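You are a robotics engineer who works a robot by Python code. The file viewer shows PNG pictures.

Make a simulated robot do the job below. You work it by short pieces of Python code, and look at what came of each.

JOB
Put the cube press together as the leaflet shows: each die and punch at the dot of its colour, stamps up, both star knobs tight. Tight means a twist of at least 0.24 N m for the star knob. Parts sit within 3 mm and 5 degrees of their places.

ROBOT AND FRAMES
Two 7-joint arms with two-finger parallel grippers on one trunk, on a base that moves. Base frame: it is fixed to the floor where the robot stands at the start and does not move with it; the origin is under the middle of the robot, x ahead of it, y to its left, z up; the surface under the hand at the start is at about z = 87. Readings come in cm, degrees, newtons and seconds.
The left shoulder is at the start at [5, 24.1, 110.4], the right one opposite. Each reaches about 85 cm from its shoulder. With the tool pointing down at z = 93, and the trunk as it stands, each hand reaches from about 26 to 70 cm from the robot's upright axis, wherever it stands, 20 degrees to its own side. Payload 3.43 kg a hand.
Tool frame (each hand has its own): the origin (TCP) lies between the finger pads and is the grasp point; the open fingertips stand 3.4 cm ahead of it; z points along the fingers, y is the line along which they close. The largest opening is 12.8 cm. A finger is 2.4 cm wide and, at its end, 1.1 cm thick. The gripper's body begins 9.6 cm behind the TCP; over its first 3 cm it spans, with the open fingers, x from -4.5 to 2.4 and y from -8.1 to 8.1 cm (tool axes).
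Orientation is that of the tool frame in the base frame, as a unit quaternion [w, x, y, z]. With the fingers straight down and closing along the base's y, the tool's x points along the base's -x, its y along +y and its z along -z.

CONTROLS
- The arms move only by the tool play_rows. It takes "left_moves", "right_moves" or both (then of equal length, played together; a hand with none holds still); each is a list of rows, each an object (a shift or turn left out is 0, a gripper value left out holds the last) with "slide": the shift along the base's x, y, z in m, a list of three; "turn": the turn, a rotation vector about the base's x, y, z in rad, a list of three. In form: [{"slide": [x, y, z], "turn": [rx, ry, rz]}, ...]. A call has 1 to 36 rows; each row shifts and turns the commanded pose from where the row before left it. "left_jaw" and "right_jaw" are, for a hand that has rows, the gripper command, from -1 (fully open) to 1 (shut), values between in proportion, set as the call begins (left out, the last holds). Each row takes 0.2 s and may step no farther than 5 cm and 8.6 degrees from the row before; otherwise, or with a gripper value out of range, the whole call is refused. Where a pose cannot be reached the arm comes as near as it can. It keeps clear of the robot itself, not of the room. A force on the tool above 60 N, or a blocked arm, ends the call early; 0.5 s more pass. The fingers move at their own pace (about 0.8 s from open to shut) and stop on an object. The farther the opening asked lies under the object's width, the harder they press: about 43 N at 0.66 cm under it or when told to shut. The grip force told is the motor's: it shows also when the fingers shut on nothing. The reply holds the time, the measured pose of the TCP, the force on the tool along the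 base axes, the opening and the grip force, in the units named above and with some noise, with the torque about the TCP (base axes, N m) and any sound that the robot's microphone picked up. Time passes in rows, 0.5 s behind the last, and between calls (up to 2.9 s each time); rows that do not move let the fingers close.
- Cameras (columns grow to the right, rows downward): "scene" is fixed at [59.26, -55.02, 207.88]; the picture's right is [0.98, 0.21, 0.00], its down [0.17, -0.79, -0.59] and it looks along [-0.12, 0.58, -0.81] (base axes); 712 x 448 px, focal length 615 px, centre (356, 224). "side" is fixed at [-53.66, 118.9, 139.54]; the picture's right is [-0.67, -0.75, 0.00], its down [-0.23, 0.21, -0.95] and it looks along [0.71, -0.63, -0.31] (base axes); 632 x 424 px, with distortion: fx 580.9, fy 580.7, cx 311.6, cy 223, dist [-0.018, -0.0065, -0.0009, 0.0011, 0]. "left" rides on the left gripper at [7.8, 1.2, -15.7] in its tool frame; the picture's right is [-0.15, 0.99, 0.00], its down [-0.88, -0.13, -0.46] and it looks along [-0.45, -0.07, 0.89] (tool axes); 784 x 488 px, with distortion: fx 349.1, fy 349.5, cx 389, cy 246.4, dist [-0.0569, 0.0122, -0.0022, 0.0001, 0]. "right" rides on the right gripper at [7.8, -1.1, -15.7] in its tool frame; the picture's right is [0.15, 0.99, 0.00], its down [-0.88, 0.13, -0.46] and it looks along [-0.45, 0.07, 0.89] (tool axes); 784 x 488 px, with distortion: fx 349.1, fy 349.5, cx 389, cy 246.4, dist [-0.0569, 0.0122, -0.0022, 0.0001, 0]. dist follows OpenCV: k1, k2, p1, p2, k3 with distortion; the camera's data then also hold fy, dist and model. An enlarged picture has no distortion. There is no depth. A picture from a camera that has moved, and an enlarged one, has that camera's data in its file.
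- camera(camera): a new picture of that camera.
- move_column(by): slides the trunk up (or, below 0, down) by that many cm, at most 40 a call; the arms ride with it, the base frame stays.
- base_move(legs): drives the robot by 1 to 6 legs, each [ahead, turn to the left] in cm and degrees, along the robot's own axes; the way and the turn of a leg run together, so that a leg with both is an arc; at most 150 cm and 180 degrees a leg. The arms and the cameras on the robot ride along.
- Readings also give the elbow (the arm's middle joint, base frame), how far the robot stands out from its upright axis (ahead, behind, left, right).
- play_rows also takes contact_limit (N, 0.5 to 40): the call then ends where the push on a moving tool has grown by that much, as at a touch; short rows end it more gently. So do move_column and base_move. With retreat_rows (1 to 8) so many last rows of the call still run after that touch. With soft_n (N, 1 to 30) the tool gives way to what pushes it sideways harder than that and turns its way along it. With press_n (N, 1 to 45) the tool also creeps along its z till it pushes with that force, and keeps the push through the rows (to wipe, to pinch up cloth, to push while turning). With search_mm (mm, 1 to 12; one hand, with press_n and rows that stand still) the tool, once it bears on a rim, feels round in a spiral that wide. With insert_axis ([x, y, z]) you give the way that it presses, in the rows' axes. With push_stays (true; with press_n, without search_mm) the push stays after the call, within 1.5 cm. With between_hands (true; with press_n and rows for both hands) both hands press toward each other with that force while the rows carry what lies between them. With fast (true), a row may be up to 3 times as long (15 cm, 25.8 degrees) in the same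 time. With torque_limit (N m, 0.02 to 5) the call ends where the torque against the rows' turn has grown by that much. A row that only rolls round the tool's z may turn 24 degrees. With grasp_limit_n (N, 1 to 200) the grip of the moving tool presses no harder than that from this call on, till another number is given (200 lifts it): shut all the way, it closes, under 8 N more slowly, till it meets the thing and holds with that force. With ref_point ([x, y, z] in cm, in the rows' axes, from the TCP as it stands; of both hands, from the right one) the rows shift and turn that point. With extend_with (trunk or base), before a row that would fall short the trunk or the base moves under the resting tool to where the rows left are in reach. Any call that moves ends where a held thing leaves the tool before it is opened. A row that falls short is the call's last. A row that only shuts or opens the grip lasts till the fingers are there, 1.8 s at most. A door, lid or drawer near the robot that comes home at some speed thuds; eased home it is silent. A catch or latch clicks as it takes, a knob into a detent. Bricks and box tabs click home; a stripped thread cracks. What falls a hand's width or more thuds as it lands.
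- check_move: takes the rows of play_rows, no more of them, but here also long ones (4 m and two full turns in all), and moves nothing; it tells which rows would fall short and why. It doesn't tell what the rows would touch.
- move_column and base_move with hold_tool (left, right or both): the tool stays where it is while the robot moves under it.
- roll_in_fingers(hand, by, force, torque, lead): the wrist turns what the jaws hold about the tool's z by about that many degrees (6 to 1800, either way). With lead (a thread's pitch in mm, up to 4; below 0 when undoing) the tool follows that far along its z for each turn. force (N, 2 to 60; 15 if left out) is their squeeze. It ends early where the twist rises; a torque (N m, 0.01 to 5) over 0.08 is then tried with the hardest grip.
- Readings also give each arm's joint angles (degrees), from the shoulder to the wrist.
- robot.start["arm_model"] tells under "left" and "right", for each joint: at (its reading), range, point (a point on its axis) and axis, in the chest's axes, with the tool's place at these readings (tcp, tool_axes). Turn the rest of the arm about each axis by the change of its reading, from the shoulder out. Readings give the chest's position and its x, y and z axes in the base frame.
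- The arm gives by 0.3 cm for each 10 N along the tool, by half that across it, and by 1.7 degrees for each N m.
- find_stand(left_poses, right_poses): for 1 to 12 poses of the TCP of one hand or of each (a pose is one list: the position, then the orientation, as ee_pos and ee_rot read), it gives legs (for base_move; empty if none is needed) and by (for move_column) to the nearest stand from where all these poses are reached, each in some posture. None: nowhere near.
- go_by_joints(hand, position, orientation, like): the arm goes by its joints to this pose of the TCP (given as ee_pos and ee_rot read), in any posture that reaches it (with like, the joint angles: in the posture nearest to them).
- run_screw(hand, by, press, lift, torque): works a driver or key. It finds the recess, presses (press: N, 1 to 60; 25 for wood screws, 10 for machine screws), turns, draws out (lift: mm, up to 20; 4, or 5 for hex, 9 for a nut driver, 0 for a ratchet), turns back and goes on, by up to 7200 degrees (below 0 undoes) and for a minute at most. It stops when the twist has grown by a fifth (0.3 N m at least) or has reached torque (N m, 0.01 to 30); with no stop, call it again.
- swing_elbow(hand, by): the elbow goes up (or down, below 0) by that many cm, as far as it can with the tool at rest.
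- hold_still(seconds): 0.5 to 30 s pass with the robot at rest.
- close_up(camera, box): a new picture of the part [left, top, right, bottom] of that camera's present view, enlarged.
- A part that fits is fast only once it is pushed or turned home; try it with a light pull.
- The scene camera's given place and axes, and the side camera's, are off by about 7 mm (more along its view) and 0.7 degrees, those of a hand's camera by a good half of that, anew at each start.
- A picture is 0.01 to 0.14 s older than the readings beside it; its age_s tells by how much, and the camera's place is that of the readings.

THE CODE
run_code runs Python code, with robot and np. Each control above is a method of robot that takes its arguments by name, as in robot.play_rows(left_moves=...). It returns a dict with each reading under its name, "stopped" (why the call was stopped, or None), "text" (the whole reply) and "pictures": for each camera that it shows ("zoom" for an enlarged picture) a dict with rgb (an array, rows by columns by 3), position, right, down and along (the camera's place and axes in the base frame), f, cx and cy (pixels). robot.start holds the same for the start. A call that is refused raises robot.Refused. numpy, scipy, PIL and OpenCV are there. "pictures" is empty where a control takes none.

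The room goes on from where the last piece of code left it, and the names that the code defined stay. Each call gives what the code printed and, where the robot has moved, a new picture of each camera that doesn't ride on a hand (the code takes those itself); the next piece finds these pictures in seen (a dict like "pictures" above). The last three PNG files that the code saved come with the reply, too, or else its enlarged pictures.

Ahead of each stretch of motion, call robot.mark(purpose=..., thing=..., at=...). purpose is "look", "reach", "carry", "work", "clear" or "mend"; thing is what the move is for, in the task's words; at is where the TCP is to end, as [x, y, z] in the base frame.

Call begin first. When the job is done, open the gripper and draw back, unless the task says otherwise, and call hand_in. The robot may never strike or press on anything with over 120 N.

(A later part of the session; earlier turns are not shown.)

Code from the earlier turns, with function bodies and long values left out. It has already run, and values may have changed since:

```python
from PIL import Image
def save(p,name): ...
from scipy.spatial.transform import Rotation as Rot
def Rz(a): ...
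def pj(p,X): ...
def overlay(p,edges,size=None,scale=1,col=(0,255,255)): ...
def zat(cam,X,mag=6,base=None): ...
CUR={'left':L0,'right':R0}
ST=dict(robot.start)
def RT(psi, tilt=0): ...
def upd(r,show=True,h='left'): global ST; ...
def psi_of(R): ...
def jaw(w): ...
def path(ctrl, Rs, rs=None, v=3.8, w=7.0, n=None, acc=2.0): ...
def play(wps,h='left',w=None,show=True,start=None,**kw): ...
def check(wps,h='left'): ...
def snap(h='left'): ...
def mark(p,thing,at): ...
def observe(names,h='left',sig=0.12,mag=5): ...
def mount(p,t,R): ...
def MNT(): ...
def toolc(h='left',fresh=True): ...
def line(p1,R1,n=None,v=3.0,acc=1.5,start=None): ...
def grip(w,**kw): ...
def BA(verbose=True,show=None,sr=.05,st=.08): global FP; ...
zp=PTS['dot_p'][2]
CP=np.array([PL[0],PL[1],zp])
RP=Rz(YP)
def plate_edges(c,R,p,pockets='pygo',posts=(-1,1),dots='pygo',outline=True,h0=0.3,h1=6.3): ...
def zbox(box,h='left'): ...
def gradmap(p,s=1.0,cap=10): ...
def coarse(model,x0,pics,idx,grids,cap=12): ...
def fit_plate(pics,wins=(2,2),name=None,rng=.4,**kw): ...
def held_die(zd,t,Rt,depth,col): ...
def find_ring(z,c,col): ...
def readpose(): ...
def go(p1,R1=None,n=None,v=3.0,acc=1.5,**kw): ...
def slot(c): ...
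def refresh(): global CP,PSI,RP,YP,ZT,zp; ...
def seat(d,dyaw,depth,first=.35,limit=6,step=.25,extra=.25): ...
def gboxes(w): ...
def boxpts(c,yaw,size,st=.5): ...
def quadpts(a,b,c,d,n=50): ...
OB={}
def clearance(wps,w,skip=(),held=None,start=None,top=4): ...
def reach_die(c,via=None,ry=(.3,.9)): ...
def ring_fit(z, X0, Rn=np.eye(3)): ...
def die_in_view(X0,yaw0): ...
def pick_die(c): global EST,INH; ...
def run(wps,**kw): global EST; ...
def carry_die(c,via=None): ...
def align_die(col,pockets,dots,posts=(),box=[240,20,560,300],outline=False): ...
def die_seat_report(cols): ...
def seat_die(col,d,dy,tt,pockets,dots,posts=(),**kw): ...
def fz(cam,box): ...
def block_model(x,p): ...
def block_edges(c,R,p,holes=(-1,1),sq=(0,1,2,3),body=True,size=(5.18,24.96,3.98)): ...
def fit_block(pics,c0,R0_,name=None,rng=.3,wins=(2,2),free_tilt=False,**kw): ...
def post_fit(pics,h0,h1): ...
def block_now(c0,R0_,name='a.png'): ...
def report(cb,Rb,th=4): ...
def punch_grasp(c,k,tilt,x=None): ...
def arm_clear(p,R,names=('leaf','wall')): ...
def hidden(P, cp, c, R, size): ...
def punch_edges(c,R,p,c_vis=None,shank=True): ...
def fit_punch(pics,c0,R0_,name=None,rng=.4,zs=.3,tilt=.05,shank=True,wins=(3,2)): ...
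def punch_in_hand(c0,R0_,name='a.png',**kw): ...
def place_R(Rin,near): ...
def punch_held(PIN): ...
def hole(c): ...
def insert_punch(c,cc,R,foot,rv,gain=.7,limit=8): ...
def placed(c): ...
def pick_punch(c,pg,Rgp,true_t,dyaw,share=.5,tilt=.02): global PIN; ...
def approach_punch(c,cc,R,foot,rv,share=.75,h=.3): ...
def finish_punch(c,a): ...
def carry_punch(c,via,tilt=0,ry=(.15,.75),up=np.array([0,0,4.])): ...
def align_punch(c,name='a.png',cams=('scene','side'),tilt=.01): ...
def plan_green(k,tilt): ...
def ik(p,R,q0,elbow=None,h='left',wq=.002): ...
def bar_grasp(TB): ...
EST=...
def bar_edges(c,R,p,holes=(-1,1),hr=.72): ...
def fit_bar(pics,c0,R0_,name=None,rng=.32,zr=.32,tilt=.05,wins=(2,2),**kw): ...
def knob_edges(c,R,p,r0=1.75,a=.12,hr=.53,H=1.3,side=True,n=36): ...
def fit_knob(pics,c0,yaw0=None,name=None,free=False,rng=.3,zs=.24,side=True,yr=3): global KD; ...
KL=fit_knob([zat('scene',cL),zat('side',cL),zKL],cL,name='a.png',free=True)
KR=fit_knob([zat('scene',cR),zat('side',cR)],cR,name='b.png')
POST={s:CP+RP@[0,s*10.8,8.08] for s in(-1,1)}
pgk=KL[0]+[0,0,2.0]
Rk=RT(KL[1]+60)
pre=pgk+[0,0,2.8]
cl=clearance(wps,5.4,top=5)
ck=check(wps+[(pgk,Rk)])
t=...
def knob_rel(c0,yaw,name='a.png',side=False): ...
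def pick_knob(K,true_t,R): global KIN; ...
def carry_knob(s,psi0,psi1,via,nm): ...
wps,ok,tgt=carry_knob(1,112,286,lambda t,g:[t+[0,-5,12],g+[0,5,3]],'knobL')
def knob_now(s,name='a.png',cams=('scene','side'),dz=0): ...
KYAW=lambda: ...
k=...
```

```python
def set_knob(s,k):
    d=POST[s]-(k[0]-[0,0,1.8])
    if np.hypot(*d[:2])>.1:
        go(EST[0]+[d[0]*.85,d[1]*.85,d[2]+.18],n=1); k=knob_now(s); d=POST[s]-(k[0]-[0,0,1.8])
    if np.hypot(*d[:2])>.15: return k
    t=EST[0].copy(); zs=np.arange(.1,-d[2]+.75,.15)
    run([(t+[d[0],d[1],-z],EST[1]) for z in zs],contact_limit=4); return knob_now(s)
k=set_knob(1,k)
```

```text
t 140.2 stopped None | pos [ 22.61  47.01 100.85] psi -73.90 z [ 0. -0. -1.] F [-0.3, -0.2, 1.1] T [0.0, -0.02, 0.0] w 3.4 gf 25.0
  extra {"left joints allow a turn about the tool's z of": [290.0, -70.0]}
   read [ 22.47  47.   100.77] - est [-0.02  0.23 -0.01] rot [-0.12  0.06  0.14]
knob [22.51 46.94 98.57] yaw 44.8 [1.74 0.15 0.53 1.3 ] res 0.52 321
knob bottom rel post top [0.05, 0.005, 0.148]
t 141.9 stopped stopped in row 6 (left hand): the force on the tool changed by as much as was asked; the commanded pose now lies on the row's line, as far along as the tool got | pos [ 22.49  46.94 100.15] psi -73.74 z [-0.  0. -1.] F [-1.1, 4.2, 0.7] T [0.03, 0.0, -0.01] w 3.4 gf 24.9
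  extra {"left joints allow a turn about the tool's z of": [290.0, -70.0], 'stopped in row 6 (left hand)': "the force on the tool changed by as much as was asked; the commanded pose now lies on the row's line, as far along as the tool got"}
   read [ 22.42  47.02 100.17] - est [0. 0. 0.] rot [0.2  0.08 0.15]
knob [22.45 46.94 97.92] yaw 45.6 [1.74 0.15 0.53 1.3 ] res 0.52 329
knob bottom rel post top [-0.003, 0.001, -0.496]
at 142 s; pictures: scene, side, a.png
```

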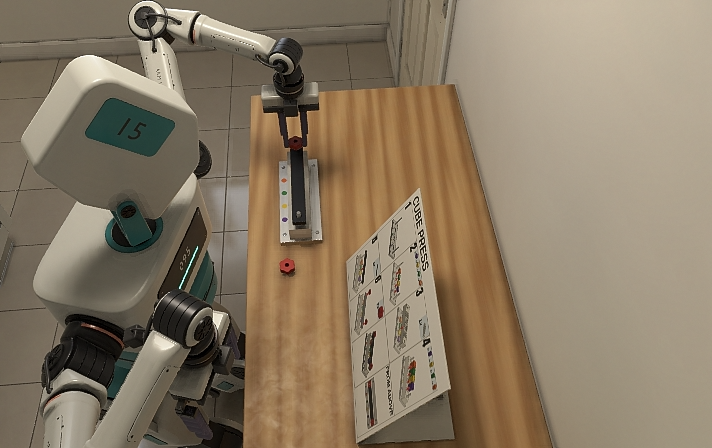

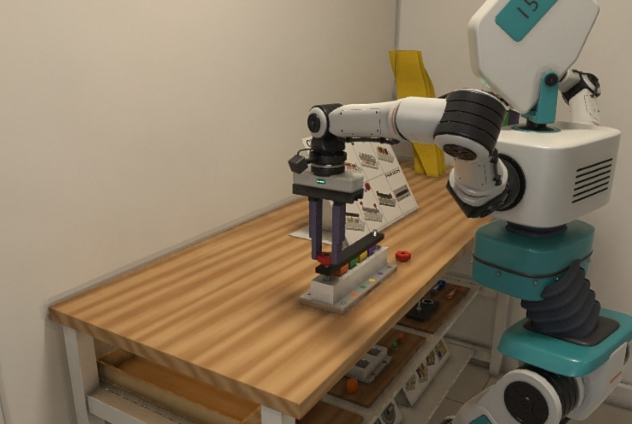

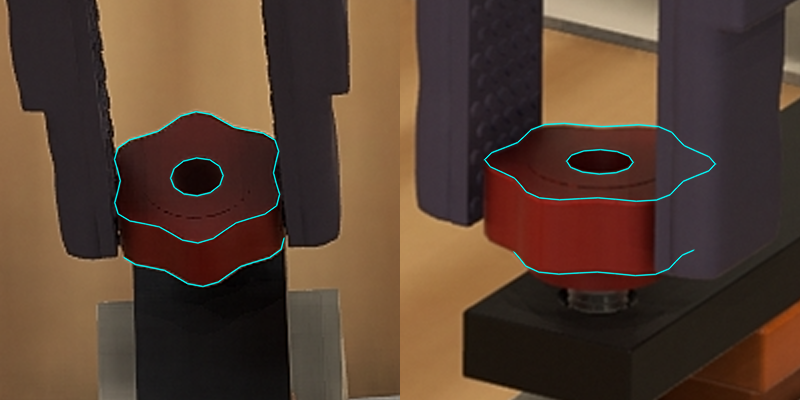

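```python
def first_stroke(deg,lat=(0,0),n=12,press=4):
    global EST
    z=EST[1][:,2]; rows=[dict(slide=[lat[0]/100,lat[1]/100,0])]+[dict(turn=[float(v) for v in z*np.radians(deg/n)]) for i in range(n)]
    r=upd(robot.play_rows(left_moves=rows,press_n=press,torque_limit=.15)); t,R=readpose(); 
    EST=[t,Rot.from_rotvec(z*np.radians(deg)).as_matrix()@EST[1] if r['stopped'] is None else R]; return r
mark('work','left star knob',EST[0]-[0,0,.6])
r=first_stroke(270,(-.01,.05)); print(r['text'][-400:]); k=knob_now(1); save(CUR['left'],'b.png')
```

```text
t 145.2 stopped None | pos [ 22.42  47.03 100.19] psi 15.87 z [-0. -0. -1.] F [-3.2, 0.3, 2.8] T [-0.05, -0.02, 0.04] w 3.4 gf 24.6
  extra {"left joints allow a turn about the tool's z of": [20.0, -340.0]}
oint angles: [130.3, 54.5, -82.4, 117.3, -47.9, 112.4, -106.8]
right_elbow: [19.79, -48.11, 123.61]
left joints allow a turn about the tool's z of: [20.0, -340.0]
trunk travel left (down, up): [-27.8, 12.3]
robot x, y, heading: [-0.13, -0.06, 0.2]
stands out: [33.6, 28.0, 59.3, 54.5]
chest position: [-0.17, 0.07, 110.64]
chest axes: [[1.0, 0.0, 0.0004], [0.0, 1.0, 0.0002], [-0.0004, -0.0002, 1.0]]
knob [22.49 46.92 97.8 ] yaw 15.3 [1.74 0.15 0.53 1.3 ] res 0.40 154
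knob bottom rel post top [0.031, -0.016, -0.62]
at 145 s; pictures: scene, side, a.png, b.png
```

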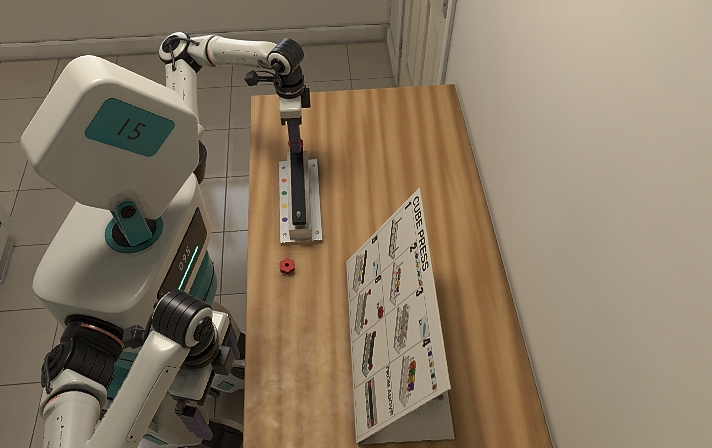

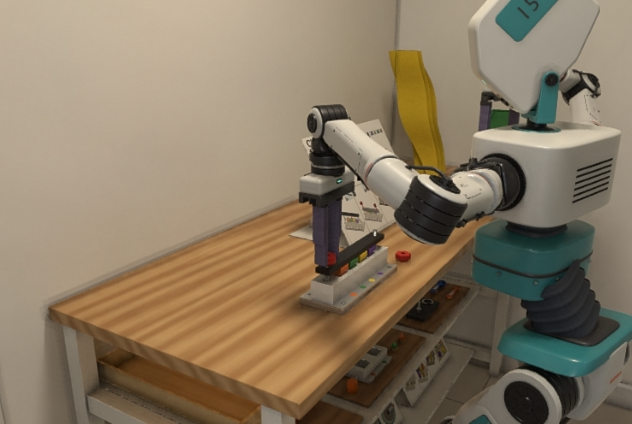

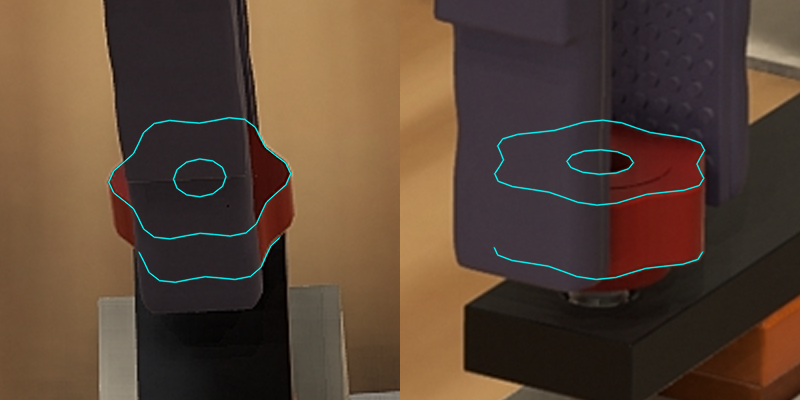

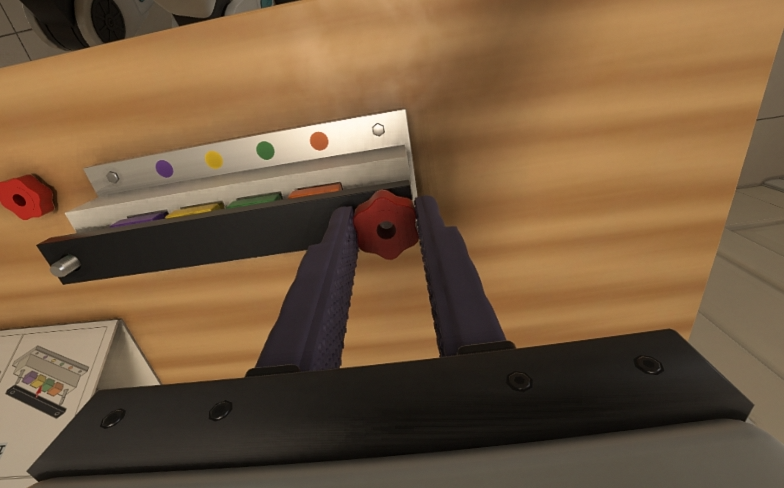

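```python
print(ST['left_elbow'],ST['left_joint angles'])
def roll(by,**kw):
    global EST
    r=upd(robot.roll_in_fingers(hand='left',by=by,lead=1.5,**kw)); t,R=readpose(); EST=[t,R]; print('  read',t,ST['left_elbow'],ST['left_joint angles']); return r
r=roll(720,force=15)
def knob_look(s,zg,name='a.png'):
    c0=POST[s]+[0,0,zg]; pics=[zat(c,c0) for c in('scene','side')]
    k=fit_knob(pics,c0,None,name,rng=.12,zs=.3); print('knob bottom above plate %.3f (bar top 6.96)'%(k[0][2]-1.8-zp)); return k
k=knob_look(1,1.8-.92); save(CUR['left'],'b.png'); save(zat('side',CP+RP@[0,4,6],6),'c.png')
```

```text
[-5.74, 53.05, 114.65] [74.8, 114.3, -51.8, 125.5, -70.2, 105.8, -148.1]
t 194.6 stopped None | pos [22.5  46.93 99.61] psi 15.74 z [-0.   -0.01 -1.  ] F [0.0, -0.4, 0.6] T [0.02, 0.04, 0.0] w 5.23 gf 0.1
  extra {'left_mean force': [0.14, -0.32, 0.02], 'right_mean force': [-0.16, -0.06, 0.03], 'fingers rolled': 720.0, 'strokes': 5}
  read [22.44 46.88 99.59] [-6.47, 52.15, 117.59] [65.4, 118.2, -47.8, 125.7, -68.3, 99.3, -150.7]
knob [22.48 46.89 97.5 ] yaw 14.7 [1.74 0.15 0.53 1.3 ] res 0.40 185
knob bottom above plate 7.157 (bar top 6.96)
at 195 s; pictures: scene, side, a.png, b.png, c.png
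```

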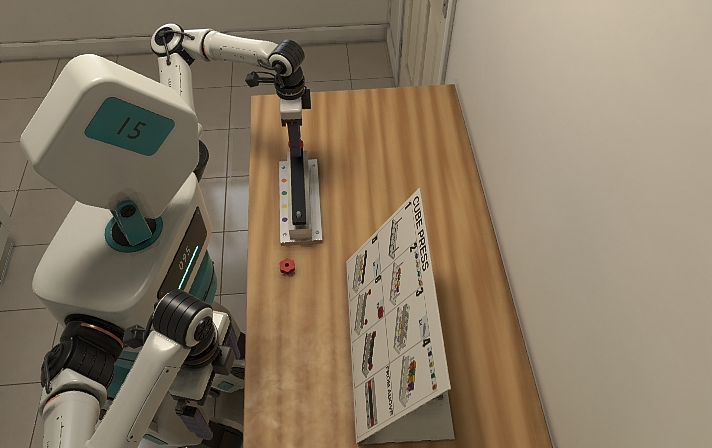

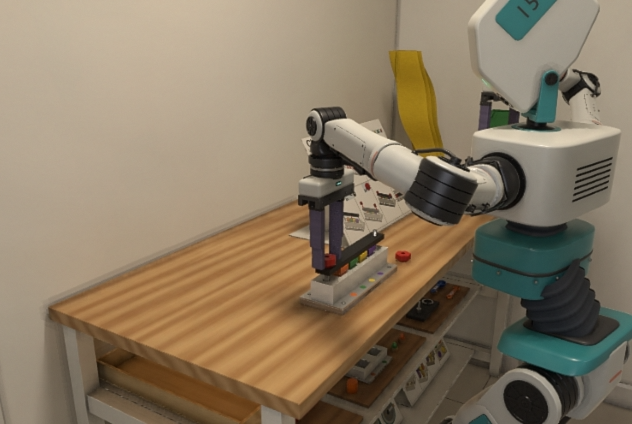

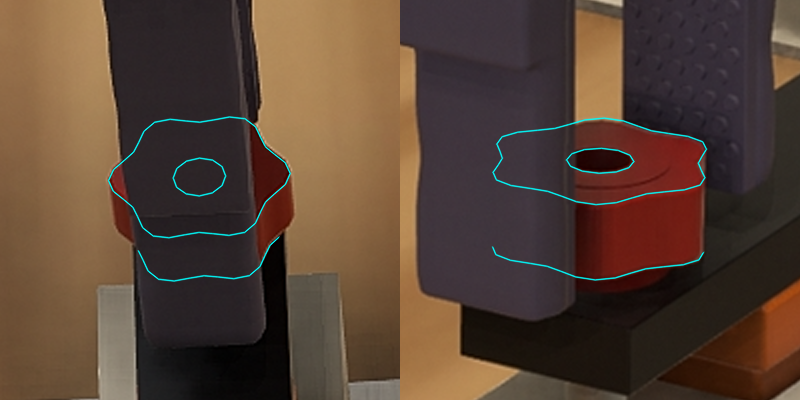

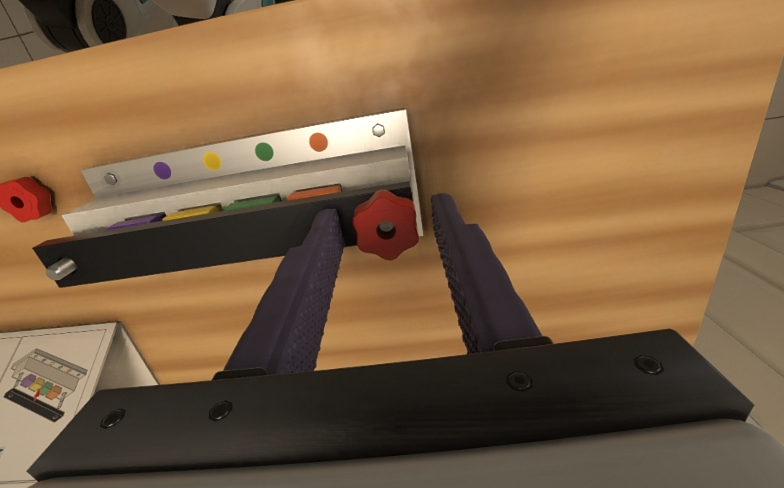

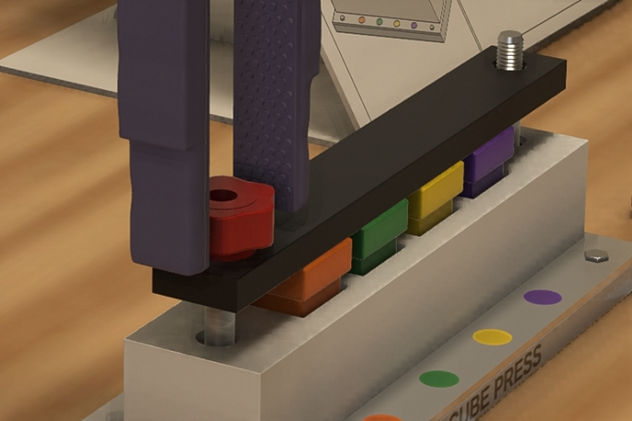

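```python
def turn_rows(deg,lead=0,dpos=np.zeros(3),rate=23.5):
    n=int(np.ceil(abs(deg)/rate)); rows=[dict(turn=[0,0,float(-np.radians(deg/n))]) for i in range(n)]
    return rows
def stroke(back,fwd,s,limit=.1,force=20,press=2.5,dz=0.0):
    global EST
    if back:
        rows=turn_rows(-back); upd(robot.play_rows(left_moves=rows,left_jaw=jaw(5.0))); EST[1]=Rz(back)@EST[1]
        r,Rt,k,t=knob_rel(np.array([POST[s][0],POST[s][1],KZ]),KY,'b.png')
        dy=(k[1]-psi_of(Rt)+30)%60-30; d=Rt@(r-[0,0,2.05])
        if np.hypot(*r[:2])>.1 or abs(dy)>2 or abs(d[2])>.2:
            upd(robot.play_rows(left_moves=[dict(slide=[float(v)/100 for v in d],turn=[0,0,float(np.radians(dy))])])); EST[1]=Rz(dy)@EST[1]
        grip(0,grasp_limit_n=force)
    p0=psi_of(readpose()[1])
    r=upd(robot.play_rows(left_moves=turn_rows(fwd),press_n=press,torque_limit=limit)); t,R=readpose()
    EST=[t,Rz(-fwd)@EST[1] if r['stopped'] is None else Rz(psi_of(R)-psi_of(EST[1]))@EST[1]]; print('   turned',(p0-psi_of(R))%360,ST['left_elbow'],ST['left_joint angles']); return r
KZ,KY=k[0][2],k[1]
r=stroke(300,300,1); KZ-=.125
k=knob_look(1,KZ-POST[1][2])
```

```text
t 197.6 stopped None | pos [22.48 46.87 99.61] psi -44.05 z [-0.  0. -1.] F [0.0, 0.1, 0.7] T [-0.01, -0.03, 0.0] w 5.03 gf 0.0
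  extra {"left joints allow a turn about the tool's z of": [320.0, -40.0]}
knob [22.45 46.91 97.49] yaw 15.3 [1.74 0.15 0.53 1.3 ] res 0.27 150
knob in tool [-0.   -0.06  1.98] yaw-psi -0.5
t 199.2 stopped None | pos [22.45 46.92 99.68] psi -44.52 z [-0.01  0.   -1.  ] F [-1.9, -3.3, 0.2] T [0.02, -0.04, 0.05] w 3.43 gf 21.0
  extra {'left_mean force': [-0.31, -0.83, 0.18], 'right_mean force': [0.11, 0.13, -0.07], "left joints allow a turn about the tool's z of": [320.0, -40.0]}
t 202.7 stopped None | pos [22.44 46.91 99.48] psi 15.63 z [-0.01 -0.01 -1.  ] F [-1.5, -0.3, 2.7] T [0.02, -0.01, 0.02] w 3.43 gf 21.0
  extra {"left joints allow a turn about the tool's z of": [20.0, -340.0]}
   turned 299.86700506493196 [-5.63, 53.13, 115.11] [75.0, 114.5, -53.3, 125.7, -70.8, 104.8, -148.6]
knob [22.48 46.92 97.37] yaw 14.9 [1.74 0.15 0.53 1.3 ] res 0.38 156
knob bottom above plate 7.028 (bar top 6.96)
at 203 s; pictures: scene, side, b.png, a.png
```

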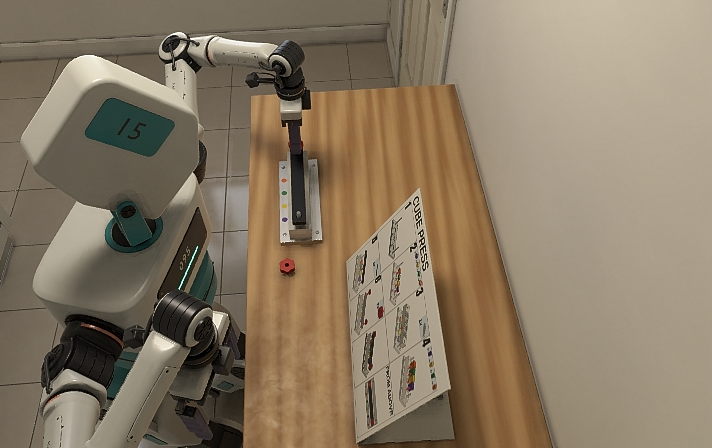

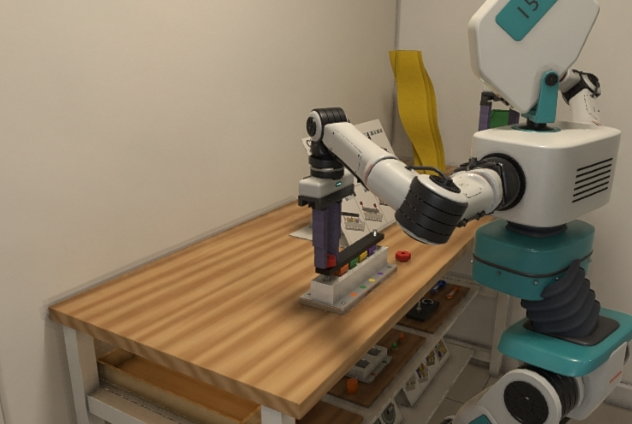

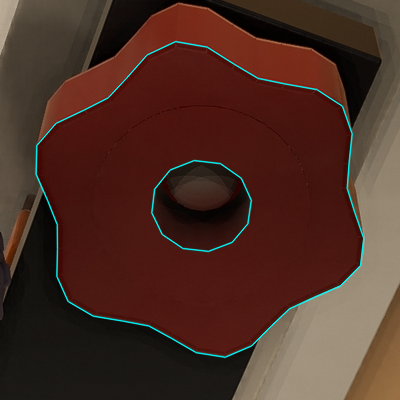

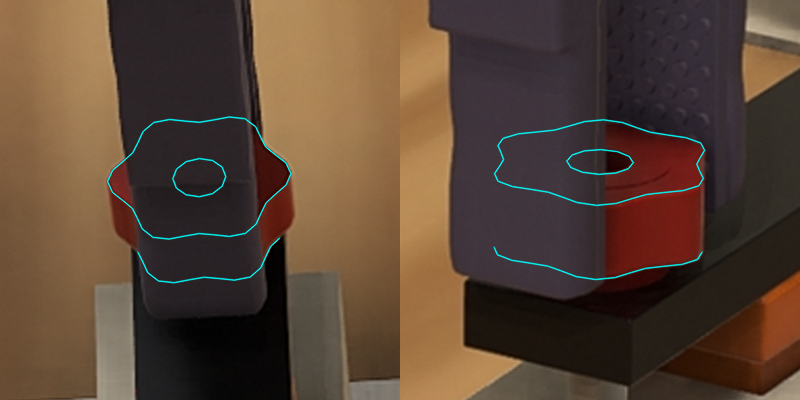

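```python
def bar_check(name='c.png'):
    c0=CP+[0,0,6.96]; pics=[zat('side',c0+RP@[0,5,-2],5.5),zat('side',c0+RP@[0,-7,-2],6),zat('scene',c0+RP@[0,-6,-1],6)]
    cb,Rb=fit_bar(pics,c0,RP,None,rng=.16,zr=.2,tilt=1,wins=(4,3,2),holes=())
    ims=[overlay(p,bar_edges(cb,Rb,p,holes=()))[:420,:630] for p in pics]; Image.fromarray(np.hstack(ims[:2])).save(name); report(cb,Rb,1.2)
bar_check(); KY=k[1]
r=stroke(180,120,1,limit=.08); KZ-=.05
k=knob_look(1,KZ-POST[1][2]); bar_check()
```

```text
bar offset [0.042, -0.033, -0.002, -0.064, 0.715, 0.026] res 0.22 275
 hole -1 bottom, plate axes [0.021, -0.04, 5.731]
 hole 1 bottom, plate axes [0.012, -0.04, 5.785]
 rot (plate axes) [0.14 0.7  0.03]
t 204.8 stopped None | pos [22.57 46.95 99.41] psi -164.13 z [ 0.    0.01 -1.  ] F [0.0, 0.5, 0.0] T [-0.01, -0.01, -0.01] w 4.97 gf 0.1
  extra {"left joints allow a turn about the tool's z of": [200.0, -160.0]}
knob [22.38 46.91 97.42] yaw 21.7 [1.74 0.15 0.53 1.3 ] res 0.24 150
knob in tool [-0.1   0.06  1.96] yaw-psi 6.0
t 205.5 stopped None | pos [22.58 46.9  99.41] psi -158.21 z [ 0.01  0.01 -1.  ] F [-0.4, 1.2, -0.5] T [-0.01, 0.02, -0.02] w 4.97 gf 0.0
  extra {"left joints allow a turn about the tool's z of": [210.0, -150.0]}
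t 206.9 stopped None | pos [22.57 46.92 99.42] psi -158.44 z [ 0.01  0.01 -1.  ] F [-0.1, 0.6, 0.0] T [0.02, 0.0, 0.0] w 3.41 gf 16.7
  extra {'left_mean force': [-0.02, -0.04, 0.15], 'right_mean force': [-0.01, -0.34, 0.06], "left joints allow a turn about the tool's z of": [210.0, -150.0]}
t 209.1 stopped None | pos [22.4  46.78 99.43] psi 81.40 z [ 0.   -0.01 -1.  ] F [-1.2, -3.3, 3.0] T [0.0, 0.0, 0.03] w 3.41 gf 21.4
  extra {"left joints allow a turn about the tool's z of": [90.0, -270.0]}
   turned 120.11929914804756 [-6.98, 51.93, 117.82] [64.5, 119.0, -47.7, 126.0, -68.1, 98.1, -85.4]
knob [22.45 46.93 97.34] yaw 21.7 [1.74 0.15 0.53 1.3 ] res 0.31 240
knob bottom above plate 6.995 (bar top 6.96)
bar offset [0.045, -0.033, -0.01, -0.154, 0.859, 0.024] res 0.21 269
 hole -1 bottom, plate axes [0.02, -0.042, 5.732]
 hole 1 bottom, plate axes [0.012, -0.042, 5.769]
 rot (plate axes) [0.1  0.87 0.02]
at 209 s; pictures: scene, side, b.png, a.png, c.png
```

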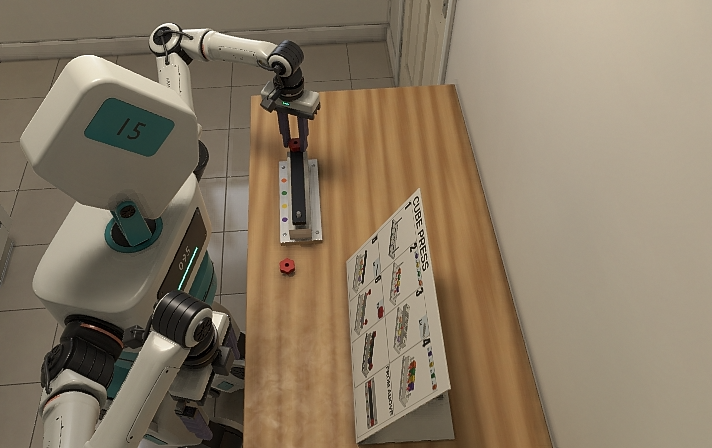

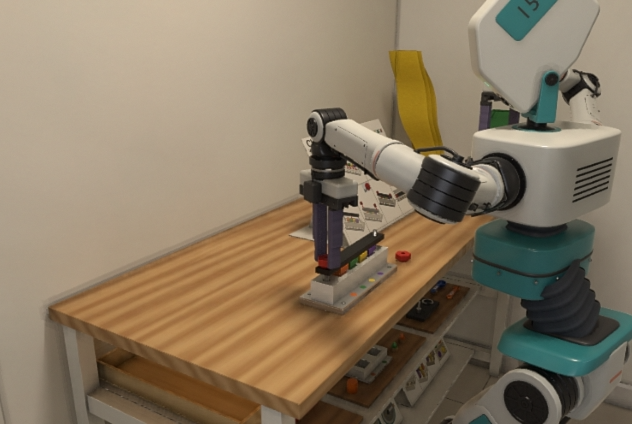

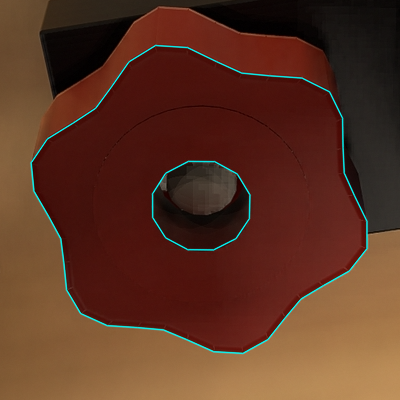

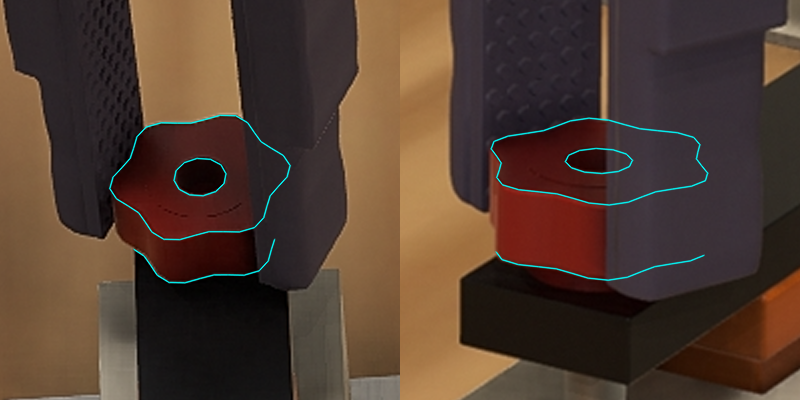

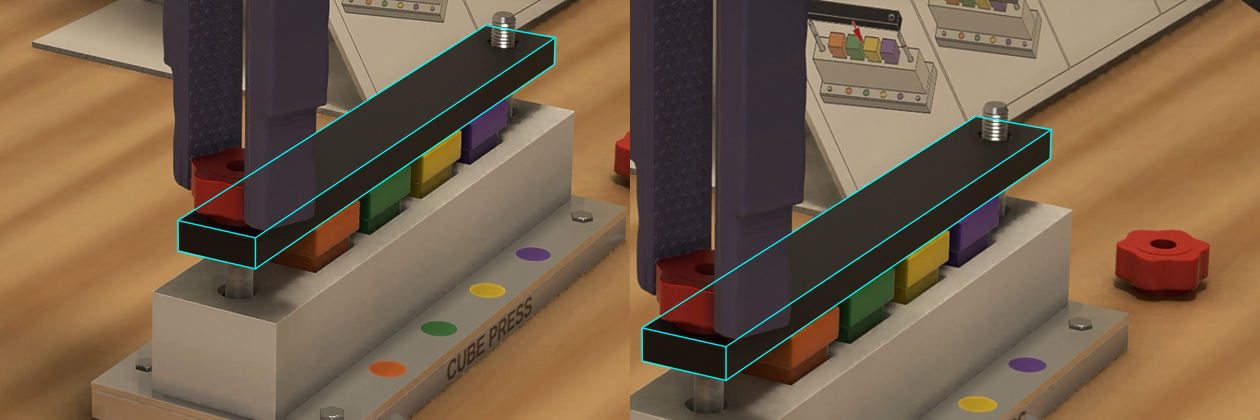

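```python
KLZ,KLY=k[0][2],k[1]
OB['knobL']=boxpts([POST[1][0],POST[1][1],KLZ],KLY,(3.3,3.3,1.8))
EST[0]=np.array([22.42,46.85,99.38]); EST[1]=RT(81.5)
pgk=KR[0]+[0,0,2.0]; Rk=RT(KR[1]+60); pre=pgk+[0,0,2.8]; t=EST[0]
wps=path([t,t+[0,0,4],t+RP@[2,-8,4.5],pre+RP@[2,4,10.5],pre+[0,0,3.5],pre],[EST[1],Rk],[.1,.75],v=3.5); cl=clearance(wps,5.4,top=5); ck=check(wps+[(pgk,Rk),(pgk+[0,0,8],Rk),(POST[-1]+[0,0,4.4],Rk)]); print(len(wps),cl,ck)
if all(v[0]>.4 for k_,v in cl) and 'every row' in ck:
    mark('clear','left star knob',t+[0,0,3]); grip(5.4)
    mark('reach','right star knob',pgk); run(wps); print(ST['left_elbow'],ST['left_joint angles'])
    t,Rt=toolc(); z=zat('left',KR[0],5); k=fit_knob([z],KR[0],KR[1],'a.png',zs=.12,yr=1); print('rel tcp',k[0]-t,'true tcp',t-(k[0]-KR[0]),'est',EST[0])
    save(zat('side',CP+[0,0,5],5),'b.png')
```

```text
14 [('knobL', (0.31, 'tip', 1)), ('bar', (0.8, 'tip', 0)), ('knobR', (1.45, 'tip', 13)), ('pun_o', (2.04, 'tip', 0)), ('post1', (2.1, 'tip', 0))] every row is in reach
at 209 s; pictures: scene, side
```

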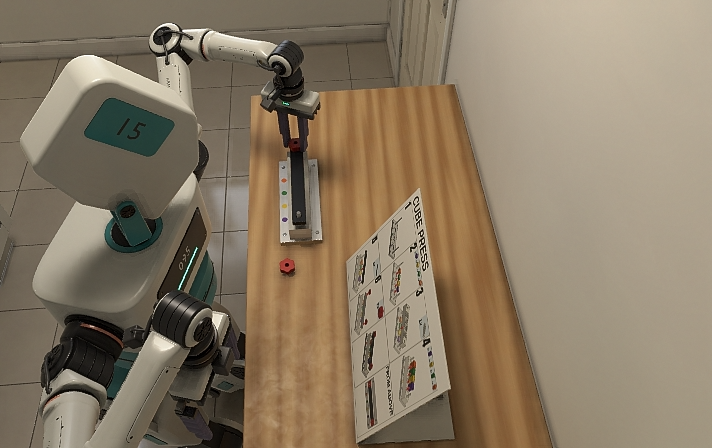

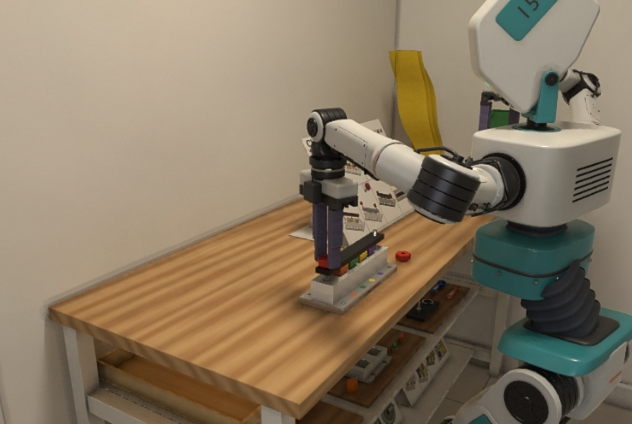

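```python
def roundpts(c,r,h): return np.array([[c[0]+q*np.cos(a),c[1]+q*np.sin(a),c[2]-z] for a in np.radians(np.arange(0,360,15)) for q in(r,r/2) for z in np.linspace(0,h,4)])
OB['knobL']=roundpts([POST[1][0],POST[1][1],KLZ],1.9,1.8); OB['knobR']=roundpts(KR[0],1.9,1.8)
pre=pgk+[0,0,5.5]; t=EST[0]
wps=path([t,t+[0,0,3],t+[0,0,5]+RP@[.5,-3,0],pre+RP@[1.5,6,8],pre+[0,0,3.5],pre],[EST[1],Rk],[.1,.8],v=3.5); cl=clearance(wps,5.4,top=5); ck=check(wps+[(pgk,Rk)]); print(len(wps),cl,ck)
if all(v[0]>.4 for k_,v in cl) and 'every row' in ck:
    mark('clear','left star knob',t+[0,0,3]); grip(5.4)
    mark('reach','right star knob',pgk); run(wps); print(ST['left_elbow'],ST['left_joint angles'])
    t,Rt=toolc(); z=zat('left',KR[0],5); k=fit_knob([z],KR[0],KR[1],'a.png',zs=.12,yr=1); print('rel tcp',k[0]-t,'true tcp',t-(k[0]-KR[0]),'est',EST[0])
    save(zat('side',CP+[0,0,5],5),'b.png')
```

```text
13 [('knobL', (0.74, 'tip', 1)), ('bar', (0.81, 'tip', 0)), ('pun_o', (2.05, 'tip', 0)), ('post1', (2.1, 'tip', 0)), ('post-1', (3.42, 'tip', 9))] every row is in reach
t 210.0 stopped None | pos [22.39 46.79 99.42] psi 81.24 z [ 0.   -0.01 -1.  ] F [0.0, -0.3, 0.0] T [-0.01, 0.0, -0.01] w 5.43 gf 0.0
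  extra {'left_mean force': [0.04, -0.73, 0.01], 'right_mean force': [-0.18, 0.47, 0.22], "left joints allow a turn about the tool's z of": [90.0, -270.0]}
t 213.1 stopped None | pos [27.88 16.74 96.19] psi 108.39 z [ 0.   -0.01 -1.  ] F [-0.1, 0.3, -0.7] T [-0.01, 0.0, 0.0] w 5.43 gf 0.1
  extra {"left joints allow a turn about the tool's z of": [180.0, -170.0]}
   read [27.91 16.78 96.16] - est [ 0.14  0.01 -0.16] rot [-0.36 -0.07 -0.2 ]
[18.2, 42.67, 132.13] [-28.4, 141.2, 47.9, 138.0, -53.9, 63.1, 1.1]
knob [27.95 16.76 88.9 ] yaw 49.0 [1.74 0.15 0.53 1.3 ] res 0.22 193
rel tcp [ 0.   -0.07 -7.22] true tcp [27.78 16.84 96.04] est [27.78 16.77 96.32]
at 213 s; pictures: scene, side, a.png, b.png
```

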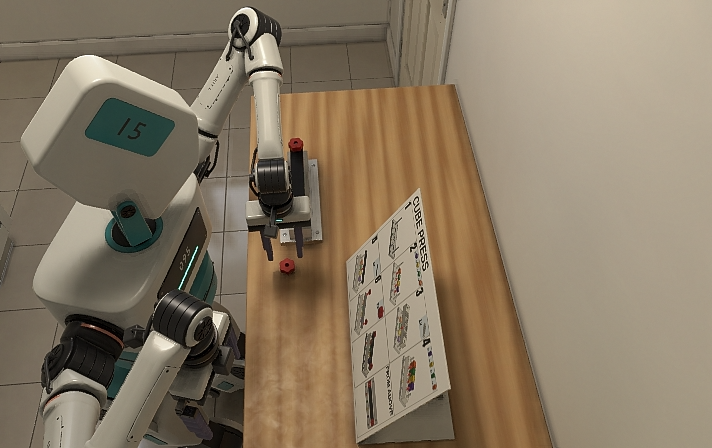

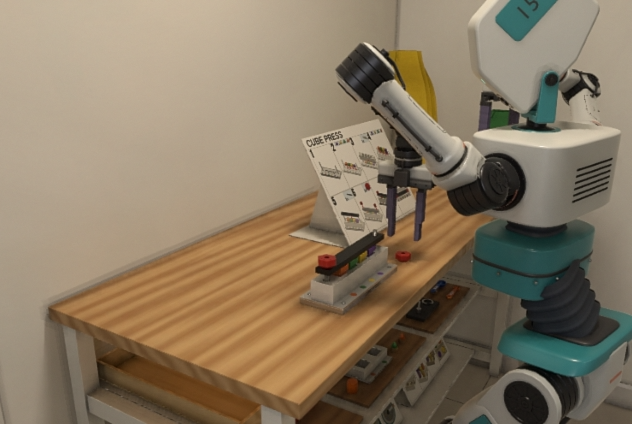

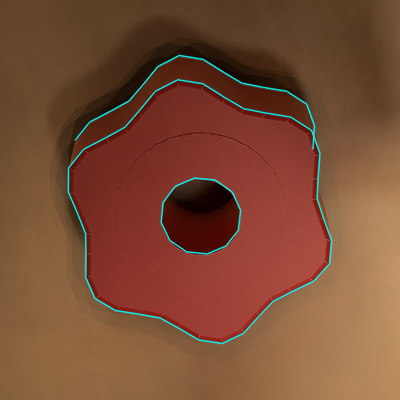

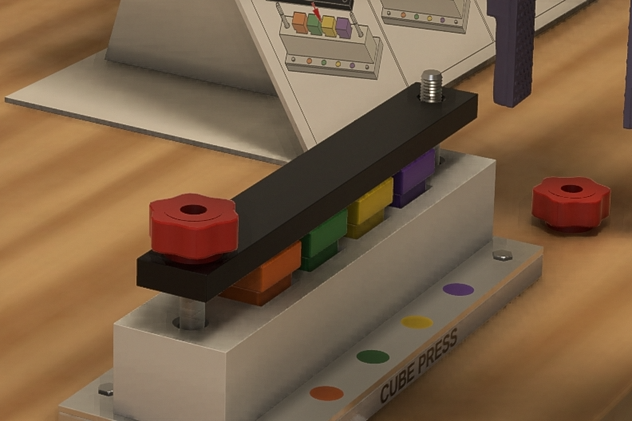

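```python
EST[1]=Rot.from_rotvec(np.radians([-.3,-.05,-.15])).as_matrix()@EST[1]
def pick_knob(K,true_t,R,n=3):
    global KIN
    EST[0]=EST[0]+.6*(true_t-EST[0]); go(K[0]+[0,0,2.0],R,n=n)
    r,Rt,k,t=knob_rel(K[0],K[1])
    if abs(r[0])>.09 or abs(r[2]-2)>.25: go(EST[0]+Rt@(r-[0,0,2.0]),n=1)
    grip(0,grasp_limit_n=25); KIN,Rt,k,t=knob_rel(K[0],K[1]); assert 3.1<ST['left_gripper_width']<3.6
pick_knob(KR,t-(k[0]-KR[0]),RT(108.8),n=4); print(ST['left_joint angles'])
EST[0]=KR[0]-EST[1]@KIN
wps,ok,tgt=carry_knob(-1,108.8,282,lambda t,g:[t+[.5,1,12],g+[0,-2.5,2.5]],'knobR')
if ok:
    mark('carry','right star knob',tgt-[0,0,1]); run(wps); print(ST['left_elbow'],ST['left_joint angles']); save(CUR['left'],'b.png'); k=knob_now(-1)
```

```text
t 214.2 stopped None | pos [27.87 16.71 90.86] psi 109.06 z [-0. -0. -1.] F [0.0, 0.8, 0.7] T [0.0, -0.03, -0.04] w 5.43 gf 0.0
  extra {"left joints allow a turn about the tool's z of": [190.0, -160.0]}
   read [27.92 16.7  90.82] - est [ 0.14 -0.07  0.01] rot [-0.29  0.01  0.18]
knob [27.88 16.61 88.79] yaw 49.0 [1.74 0.15 0.53 1.3 ] res 0.32 149
knob in tool [0.05 0.11 2.  ] yaw-psi 0.1
t 215.7 stopped None | pos [27.88 16.71 90.86] psi 109.12 z [-0. -0. -1.] F [0.9, -0.3, -0.1] T [-0.01, 0.0, -0.01] w 3.38 gf 25.1
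  extra {'left_mean force': [-0.06, 0.12, 0.09], 'right_mean force': [0.03, -0.06, -0.22], "left joints allow a turn about the tool's z of": [190.0, -160.0]}
knob [27.97 16.68 88.8 ] yaw 49.0 [1.74 0.15 0.53 1.3 ] res 0.38 150
knob in tool [0.01 0.01 1.99] yaw-psi 0.1
[-43.1, 139.1, 50.9, 140.6, -70.0, 62.1, 11.7]
24 [('post-1', (0.42, 'held', 23)), ('bar', (1.62, 'held', 23)), ('pun_p', (2.99, 'held', 23)), ('block', (4.14, 'tip', 6))] every row is in reach
t 221.0 stopped None | pos [ 28.61  26.15 101.05] psi -77.82 z [-0.  0. -1.] F [-0.6, -0.1, 0.4] T [-0.04, 0.01, 0.03] w 3.38 gf 24.9
  extra {"left joints allow a turn about the tool's z of": [340.0, -30.0]}
   read [ 28.56  26.17 101.02] - est [-0.04 -0.05  0.11] rot [0.11 0.11 0.16]
[8.0, 47.3, 131.78] [-3.1, 131.6, 23.6, 133.9, -47.3, 73.9, 149.8]
knob [28.62 26.21 98.95] yaw 42.2 [1.76 0.15 0.53 1.3 ] res 0.33 294
knob bottom rel post top [0.004, -0.025, 0.526]
at 221 s; pictures: scene, side, b.png, a.png
```

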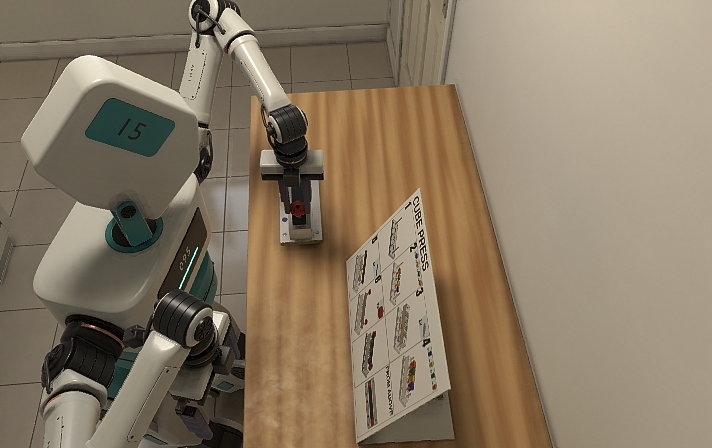

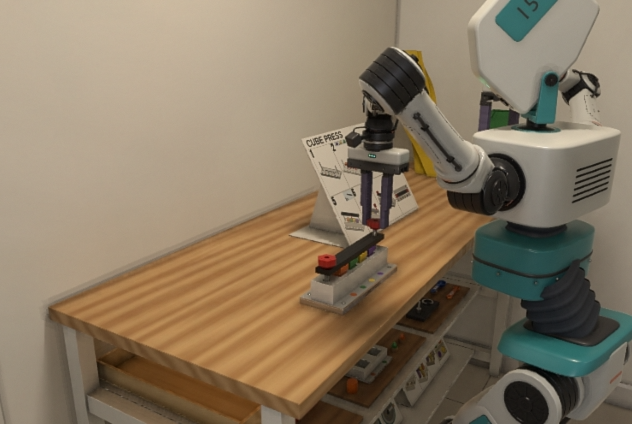

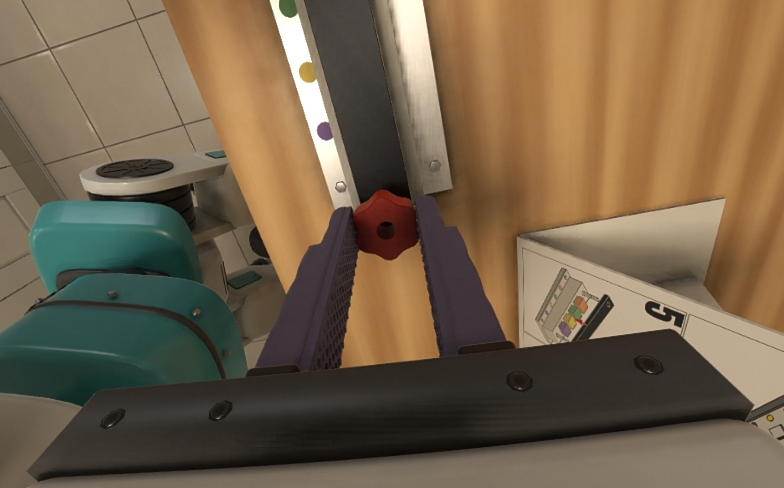

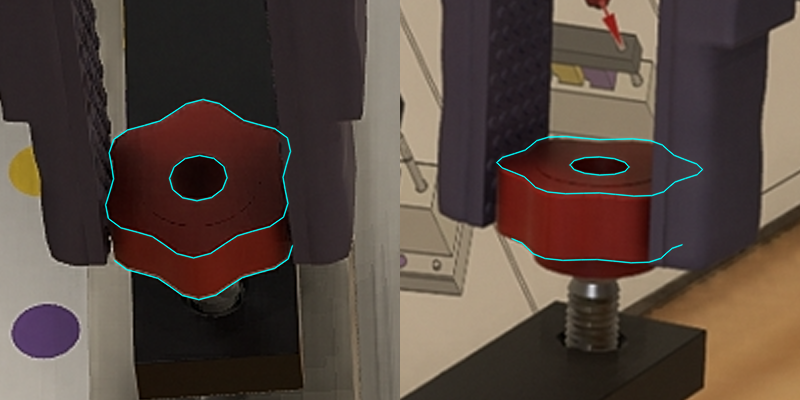

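```python
k=set_knob(-1,k); F=np.array(ST['left_force'])
if (k[0]-POST[-1])[2]-1.8<-.3:
    mark('work','right star knob',EST[0]-[0,0,.6])
    r=first_stroke(300,np.clip(F[:2]/70,-.08,.08),n=13); print(ST['left_elbow'],ST['left_joint angles']); k=knob_now(-1); KZ,KY=k[0][2],k[1]
```

```text
t 223.3 stopped stopped in row 8 (left hand): the force on the tool changed by as much as was asked; the commanded pose now lies on the row's line, as far along as the tool got | pos [28.69 26.24 99.95] psi -77.82 z [-0.  0. -1.] F [0.3, 1.0, 0.2] T [0.02, -0.04, 0.03] w 3.38 gf 24.6
  extra {"left joints allow a turn about the tool's z of": [340.0, -30.0], 'stopped in row 8 (left hand)': "the force on the tool changed by as much as was asked; the commanded pose now lies on the row's line, as far along as the tool got"}
   read [28.59 26.23 99.91] - est [0. 0. 0.] rot [0.14 0.14 0.07]
knob [28.64 26.22 97.87] yaw 42.3 [1.76 0.15 0.53 1.3 ] res 0.37 291
knob bottom rel post top [0.024, -0.009, -0.551]
t 226.9 stopped None | pos [28.77 26.16 99.82] psi -17.72 z [-0. -0. -1.] F [1.4, 0.4, 3.5] T [0.01, 0.07, 0.07] w 3.38 gf 24.7
  extra {"left joints allow a turn about the tool's z of": [40.0, -330.0]}
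[12.93, 51.73, 122.12] [-30.9, 113.3, 55.9, 135.1, -59.9, 90.9, -136.0]
knob [28.65 26.23 97.73] yaw 42.4 [1.74 0.15 0.53 1.3 ] res 0.44 227
knob bottom rel post top [0.035, 0.001, -0.694]
at 227 s; pictures: scene, side, a.png
```

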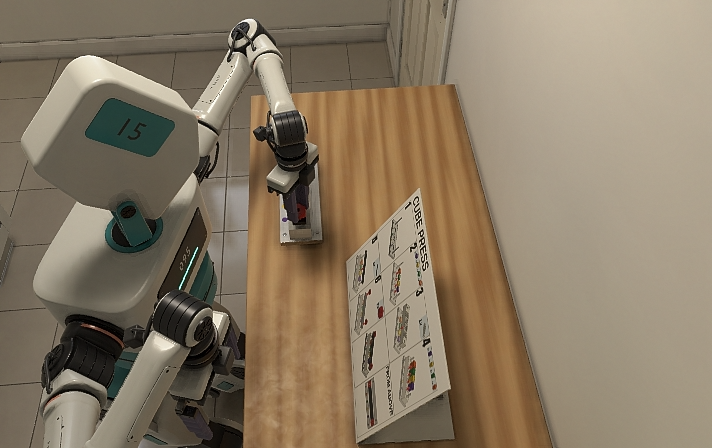

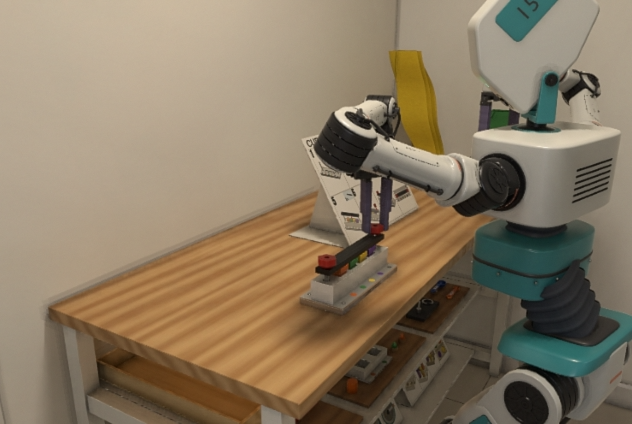

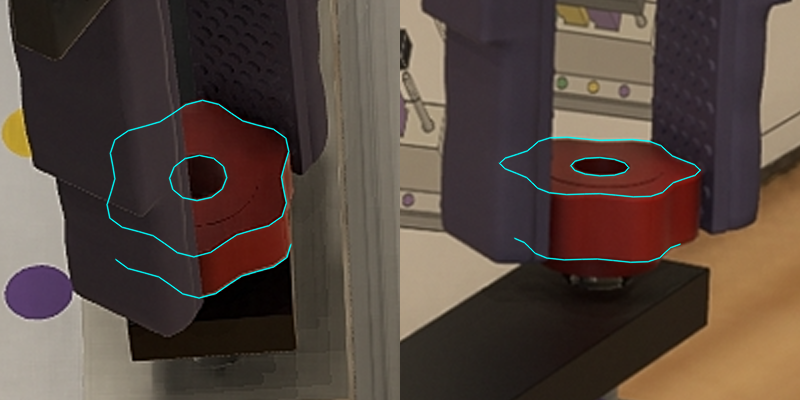

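```python
def stroke(back,fwd,s,limit=.1,force=20,press=2.5,rate=23.5,opened=False):
    global EST,KZ,KY
    if back:
        if not opened: upd(robot.play_rows(left_moves=[{}],left_jaw=jaw(4.8)),False)
        upd(robot.play_rows(left_moves=turn_rows(-back)),False); EST[1]=Rz(back)@EST[1]
        r,Rt,k,t=knob_rel(np.array([POST[s][0],POST[s][1],KZ]),KY,'b.png')
        dy=(k[1]-psi_of(Rt)+30)%60-30; d=Rt@(r-[0,0,2.03])
        if np.hypot(*r[:2])>.14 or abs(dy)>3 or abs(d[2])>.25:
            upd(robot.play_rows(left_moves=[dict(slide=[float(v)/100 for v in d],turn=[0,0,float(np.radians(dy))])])); EST[1]=Rz(dy)@EST[1]
        grip(0,grasp_limit_n=force)
    p0=psi_of(readpose()[1])
    r=upd(robot.play_rows(left_moves=turn_rows(fwd,rate=rate),press_n=press,torque_limit=limit)); t,R=readpose(); tu=(p0-psi_of(R))%360
    EST=[t,Rz(-fwd)@EST[1] if r['stopped'] is None else Rz(psi_of(R)-psi_of(EST[1]))@EST[1]]; KZ-=tu/360*.15; KY=psi_of(R)%60; print('   turned',tu,ST['left_elbow']); return r
for i in range(3):
    r=stroke(300,300,-1)
    if r['stopped'] or np.hypot(*ST['left_force'][:2])>12: break
k=knob_now(-1); KZ,KY=k[0][2],k[1]; bar_check()
```

```text
knob [28.75 26.4  97.76] yaw 42.3 [1.74 0.15 0.53 1.3 ] res 0.37 151
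knob in tool [0.01 0.09 1.96] yaw-psi -0.3
t 232.2 stopped None | pos [28.68 26.16 99.69] psi -77.82 z [-0. -0. -1.] F [2.7, 0.7, 0.9] T [-0.03, 0.1, -0.01] w 3.41 gf 17.1
  extra {'left_mean force': [0.49, -0.16, -0.02], 'right_mean force': [-0.15, 0.08, 0.19], "left joints allow a turn about the tool's z of": [340.0, -30.0]}
t 235.7 stopped None | pos [28.66 26.24 99.57] psi -17.83 z [ 0. -0. -1.] F [2.6, 0.8, -0.6] T [0.02, 0.01, 0.01] w 3.41 gf 16.4
  extra {"left joints allow a turn about the tool's z of": [40.0, -330.0]}
   turned 300.0708006844819 [12.99, 51.97, 122.22]
knob [28.49 26.18 97.7 ] yaw 42.1 [1.74 0.15 0.53 1.3 ] res 0.28 150
knob in tool [0.07 0.09 1.92] yaw-psi -0.4
t 240.8 stopped None | pos [28.69 26.11 99.58] psi -77.50 z [ 0.  0. -1.] F [2.5, 0.3, 0.7] T [0.01, 0.08, -0.01] w 3.39 gf 16.6
  extra {'left_mean force': [0.81, 0.27, 0.31], 'right_mean force': [-0.05, -0.1, 0.07], "left joints allow a turn about the tool's z of": [340.0, -30.0]}
t 244.3 stopped None | pos [28.68 26.23 99.44] psi -17.95 z [ 0.   -0.01 -1.  ] F [3.0, 0.8, 0.1] T [-0.06, -0.12, 0.04] w 3.39 gf 16.8
  extra {"left joints allow a turn about the tool's z of": [40.0, -330.0]}
   turned 300.4367959262511 [12.77, 51.94, 122.2]
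knob [28.57 26.21 97.57] yaw 42.0 [1.74 0.15 0.53 1.3 ] res 0.30 149
knob in tool [0.04 0.12 1.86] yaw-psi -0.4
t 249.5 stopped None | pos [28.66 26.29 99.35] psi -77.82 z [-0. -0. -1.] F [3.5, 0.0, -0.3] T [-0.03, 0.1, 0.0] w 3.39 gf 17.0
  extra {'left_mean force': [0.91, 0.85, 0.01], 'right_mean force': [-0.07, -0.03, 0.12], "left joints allow a turn about the tool's z of": [340.0, -30.0]}
t 252.9 stopped None | pos [28.62 26.21 99.31] psi -17.95 z [-0.   -0.01 -1.  ] F [0.4, 1.2, 2.7] T [-0.01, 0.04, 0.06] w 3.39 gf 16.6
  extra {"left joints allow a turn about the tool's z of": [40.0, -330.0]}
   turned 300.14312838282177 [12.98, 52.34, 122.17]
knob [28.65 26.23 97.35] yaw 42.3 [1.74 0.15 0.53 1.3 ] res 0.41 235
knob bottom rel post top [0.04, -0.002, -1.067]
bar offset [0.036, -0.025, -0.009, -0.012, 0.549, 0.039] res 0.22 237
 hole -1 bottom, plate axes [0.024, -0.031, 5.723]
 hole 1 bottom, plate axes [0.009, -0.032, 5.778]
 rot (plate axes) [0.15 0.53 0.04]
at 253 s; pictures: scene, side, b.png, a.png, c.png
```

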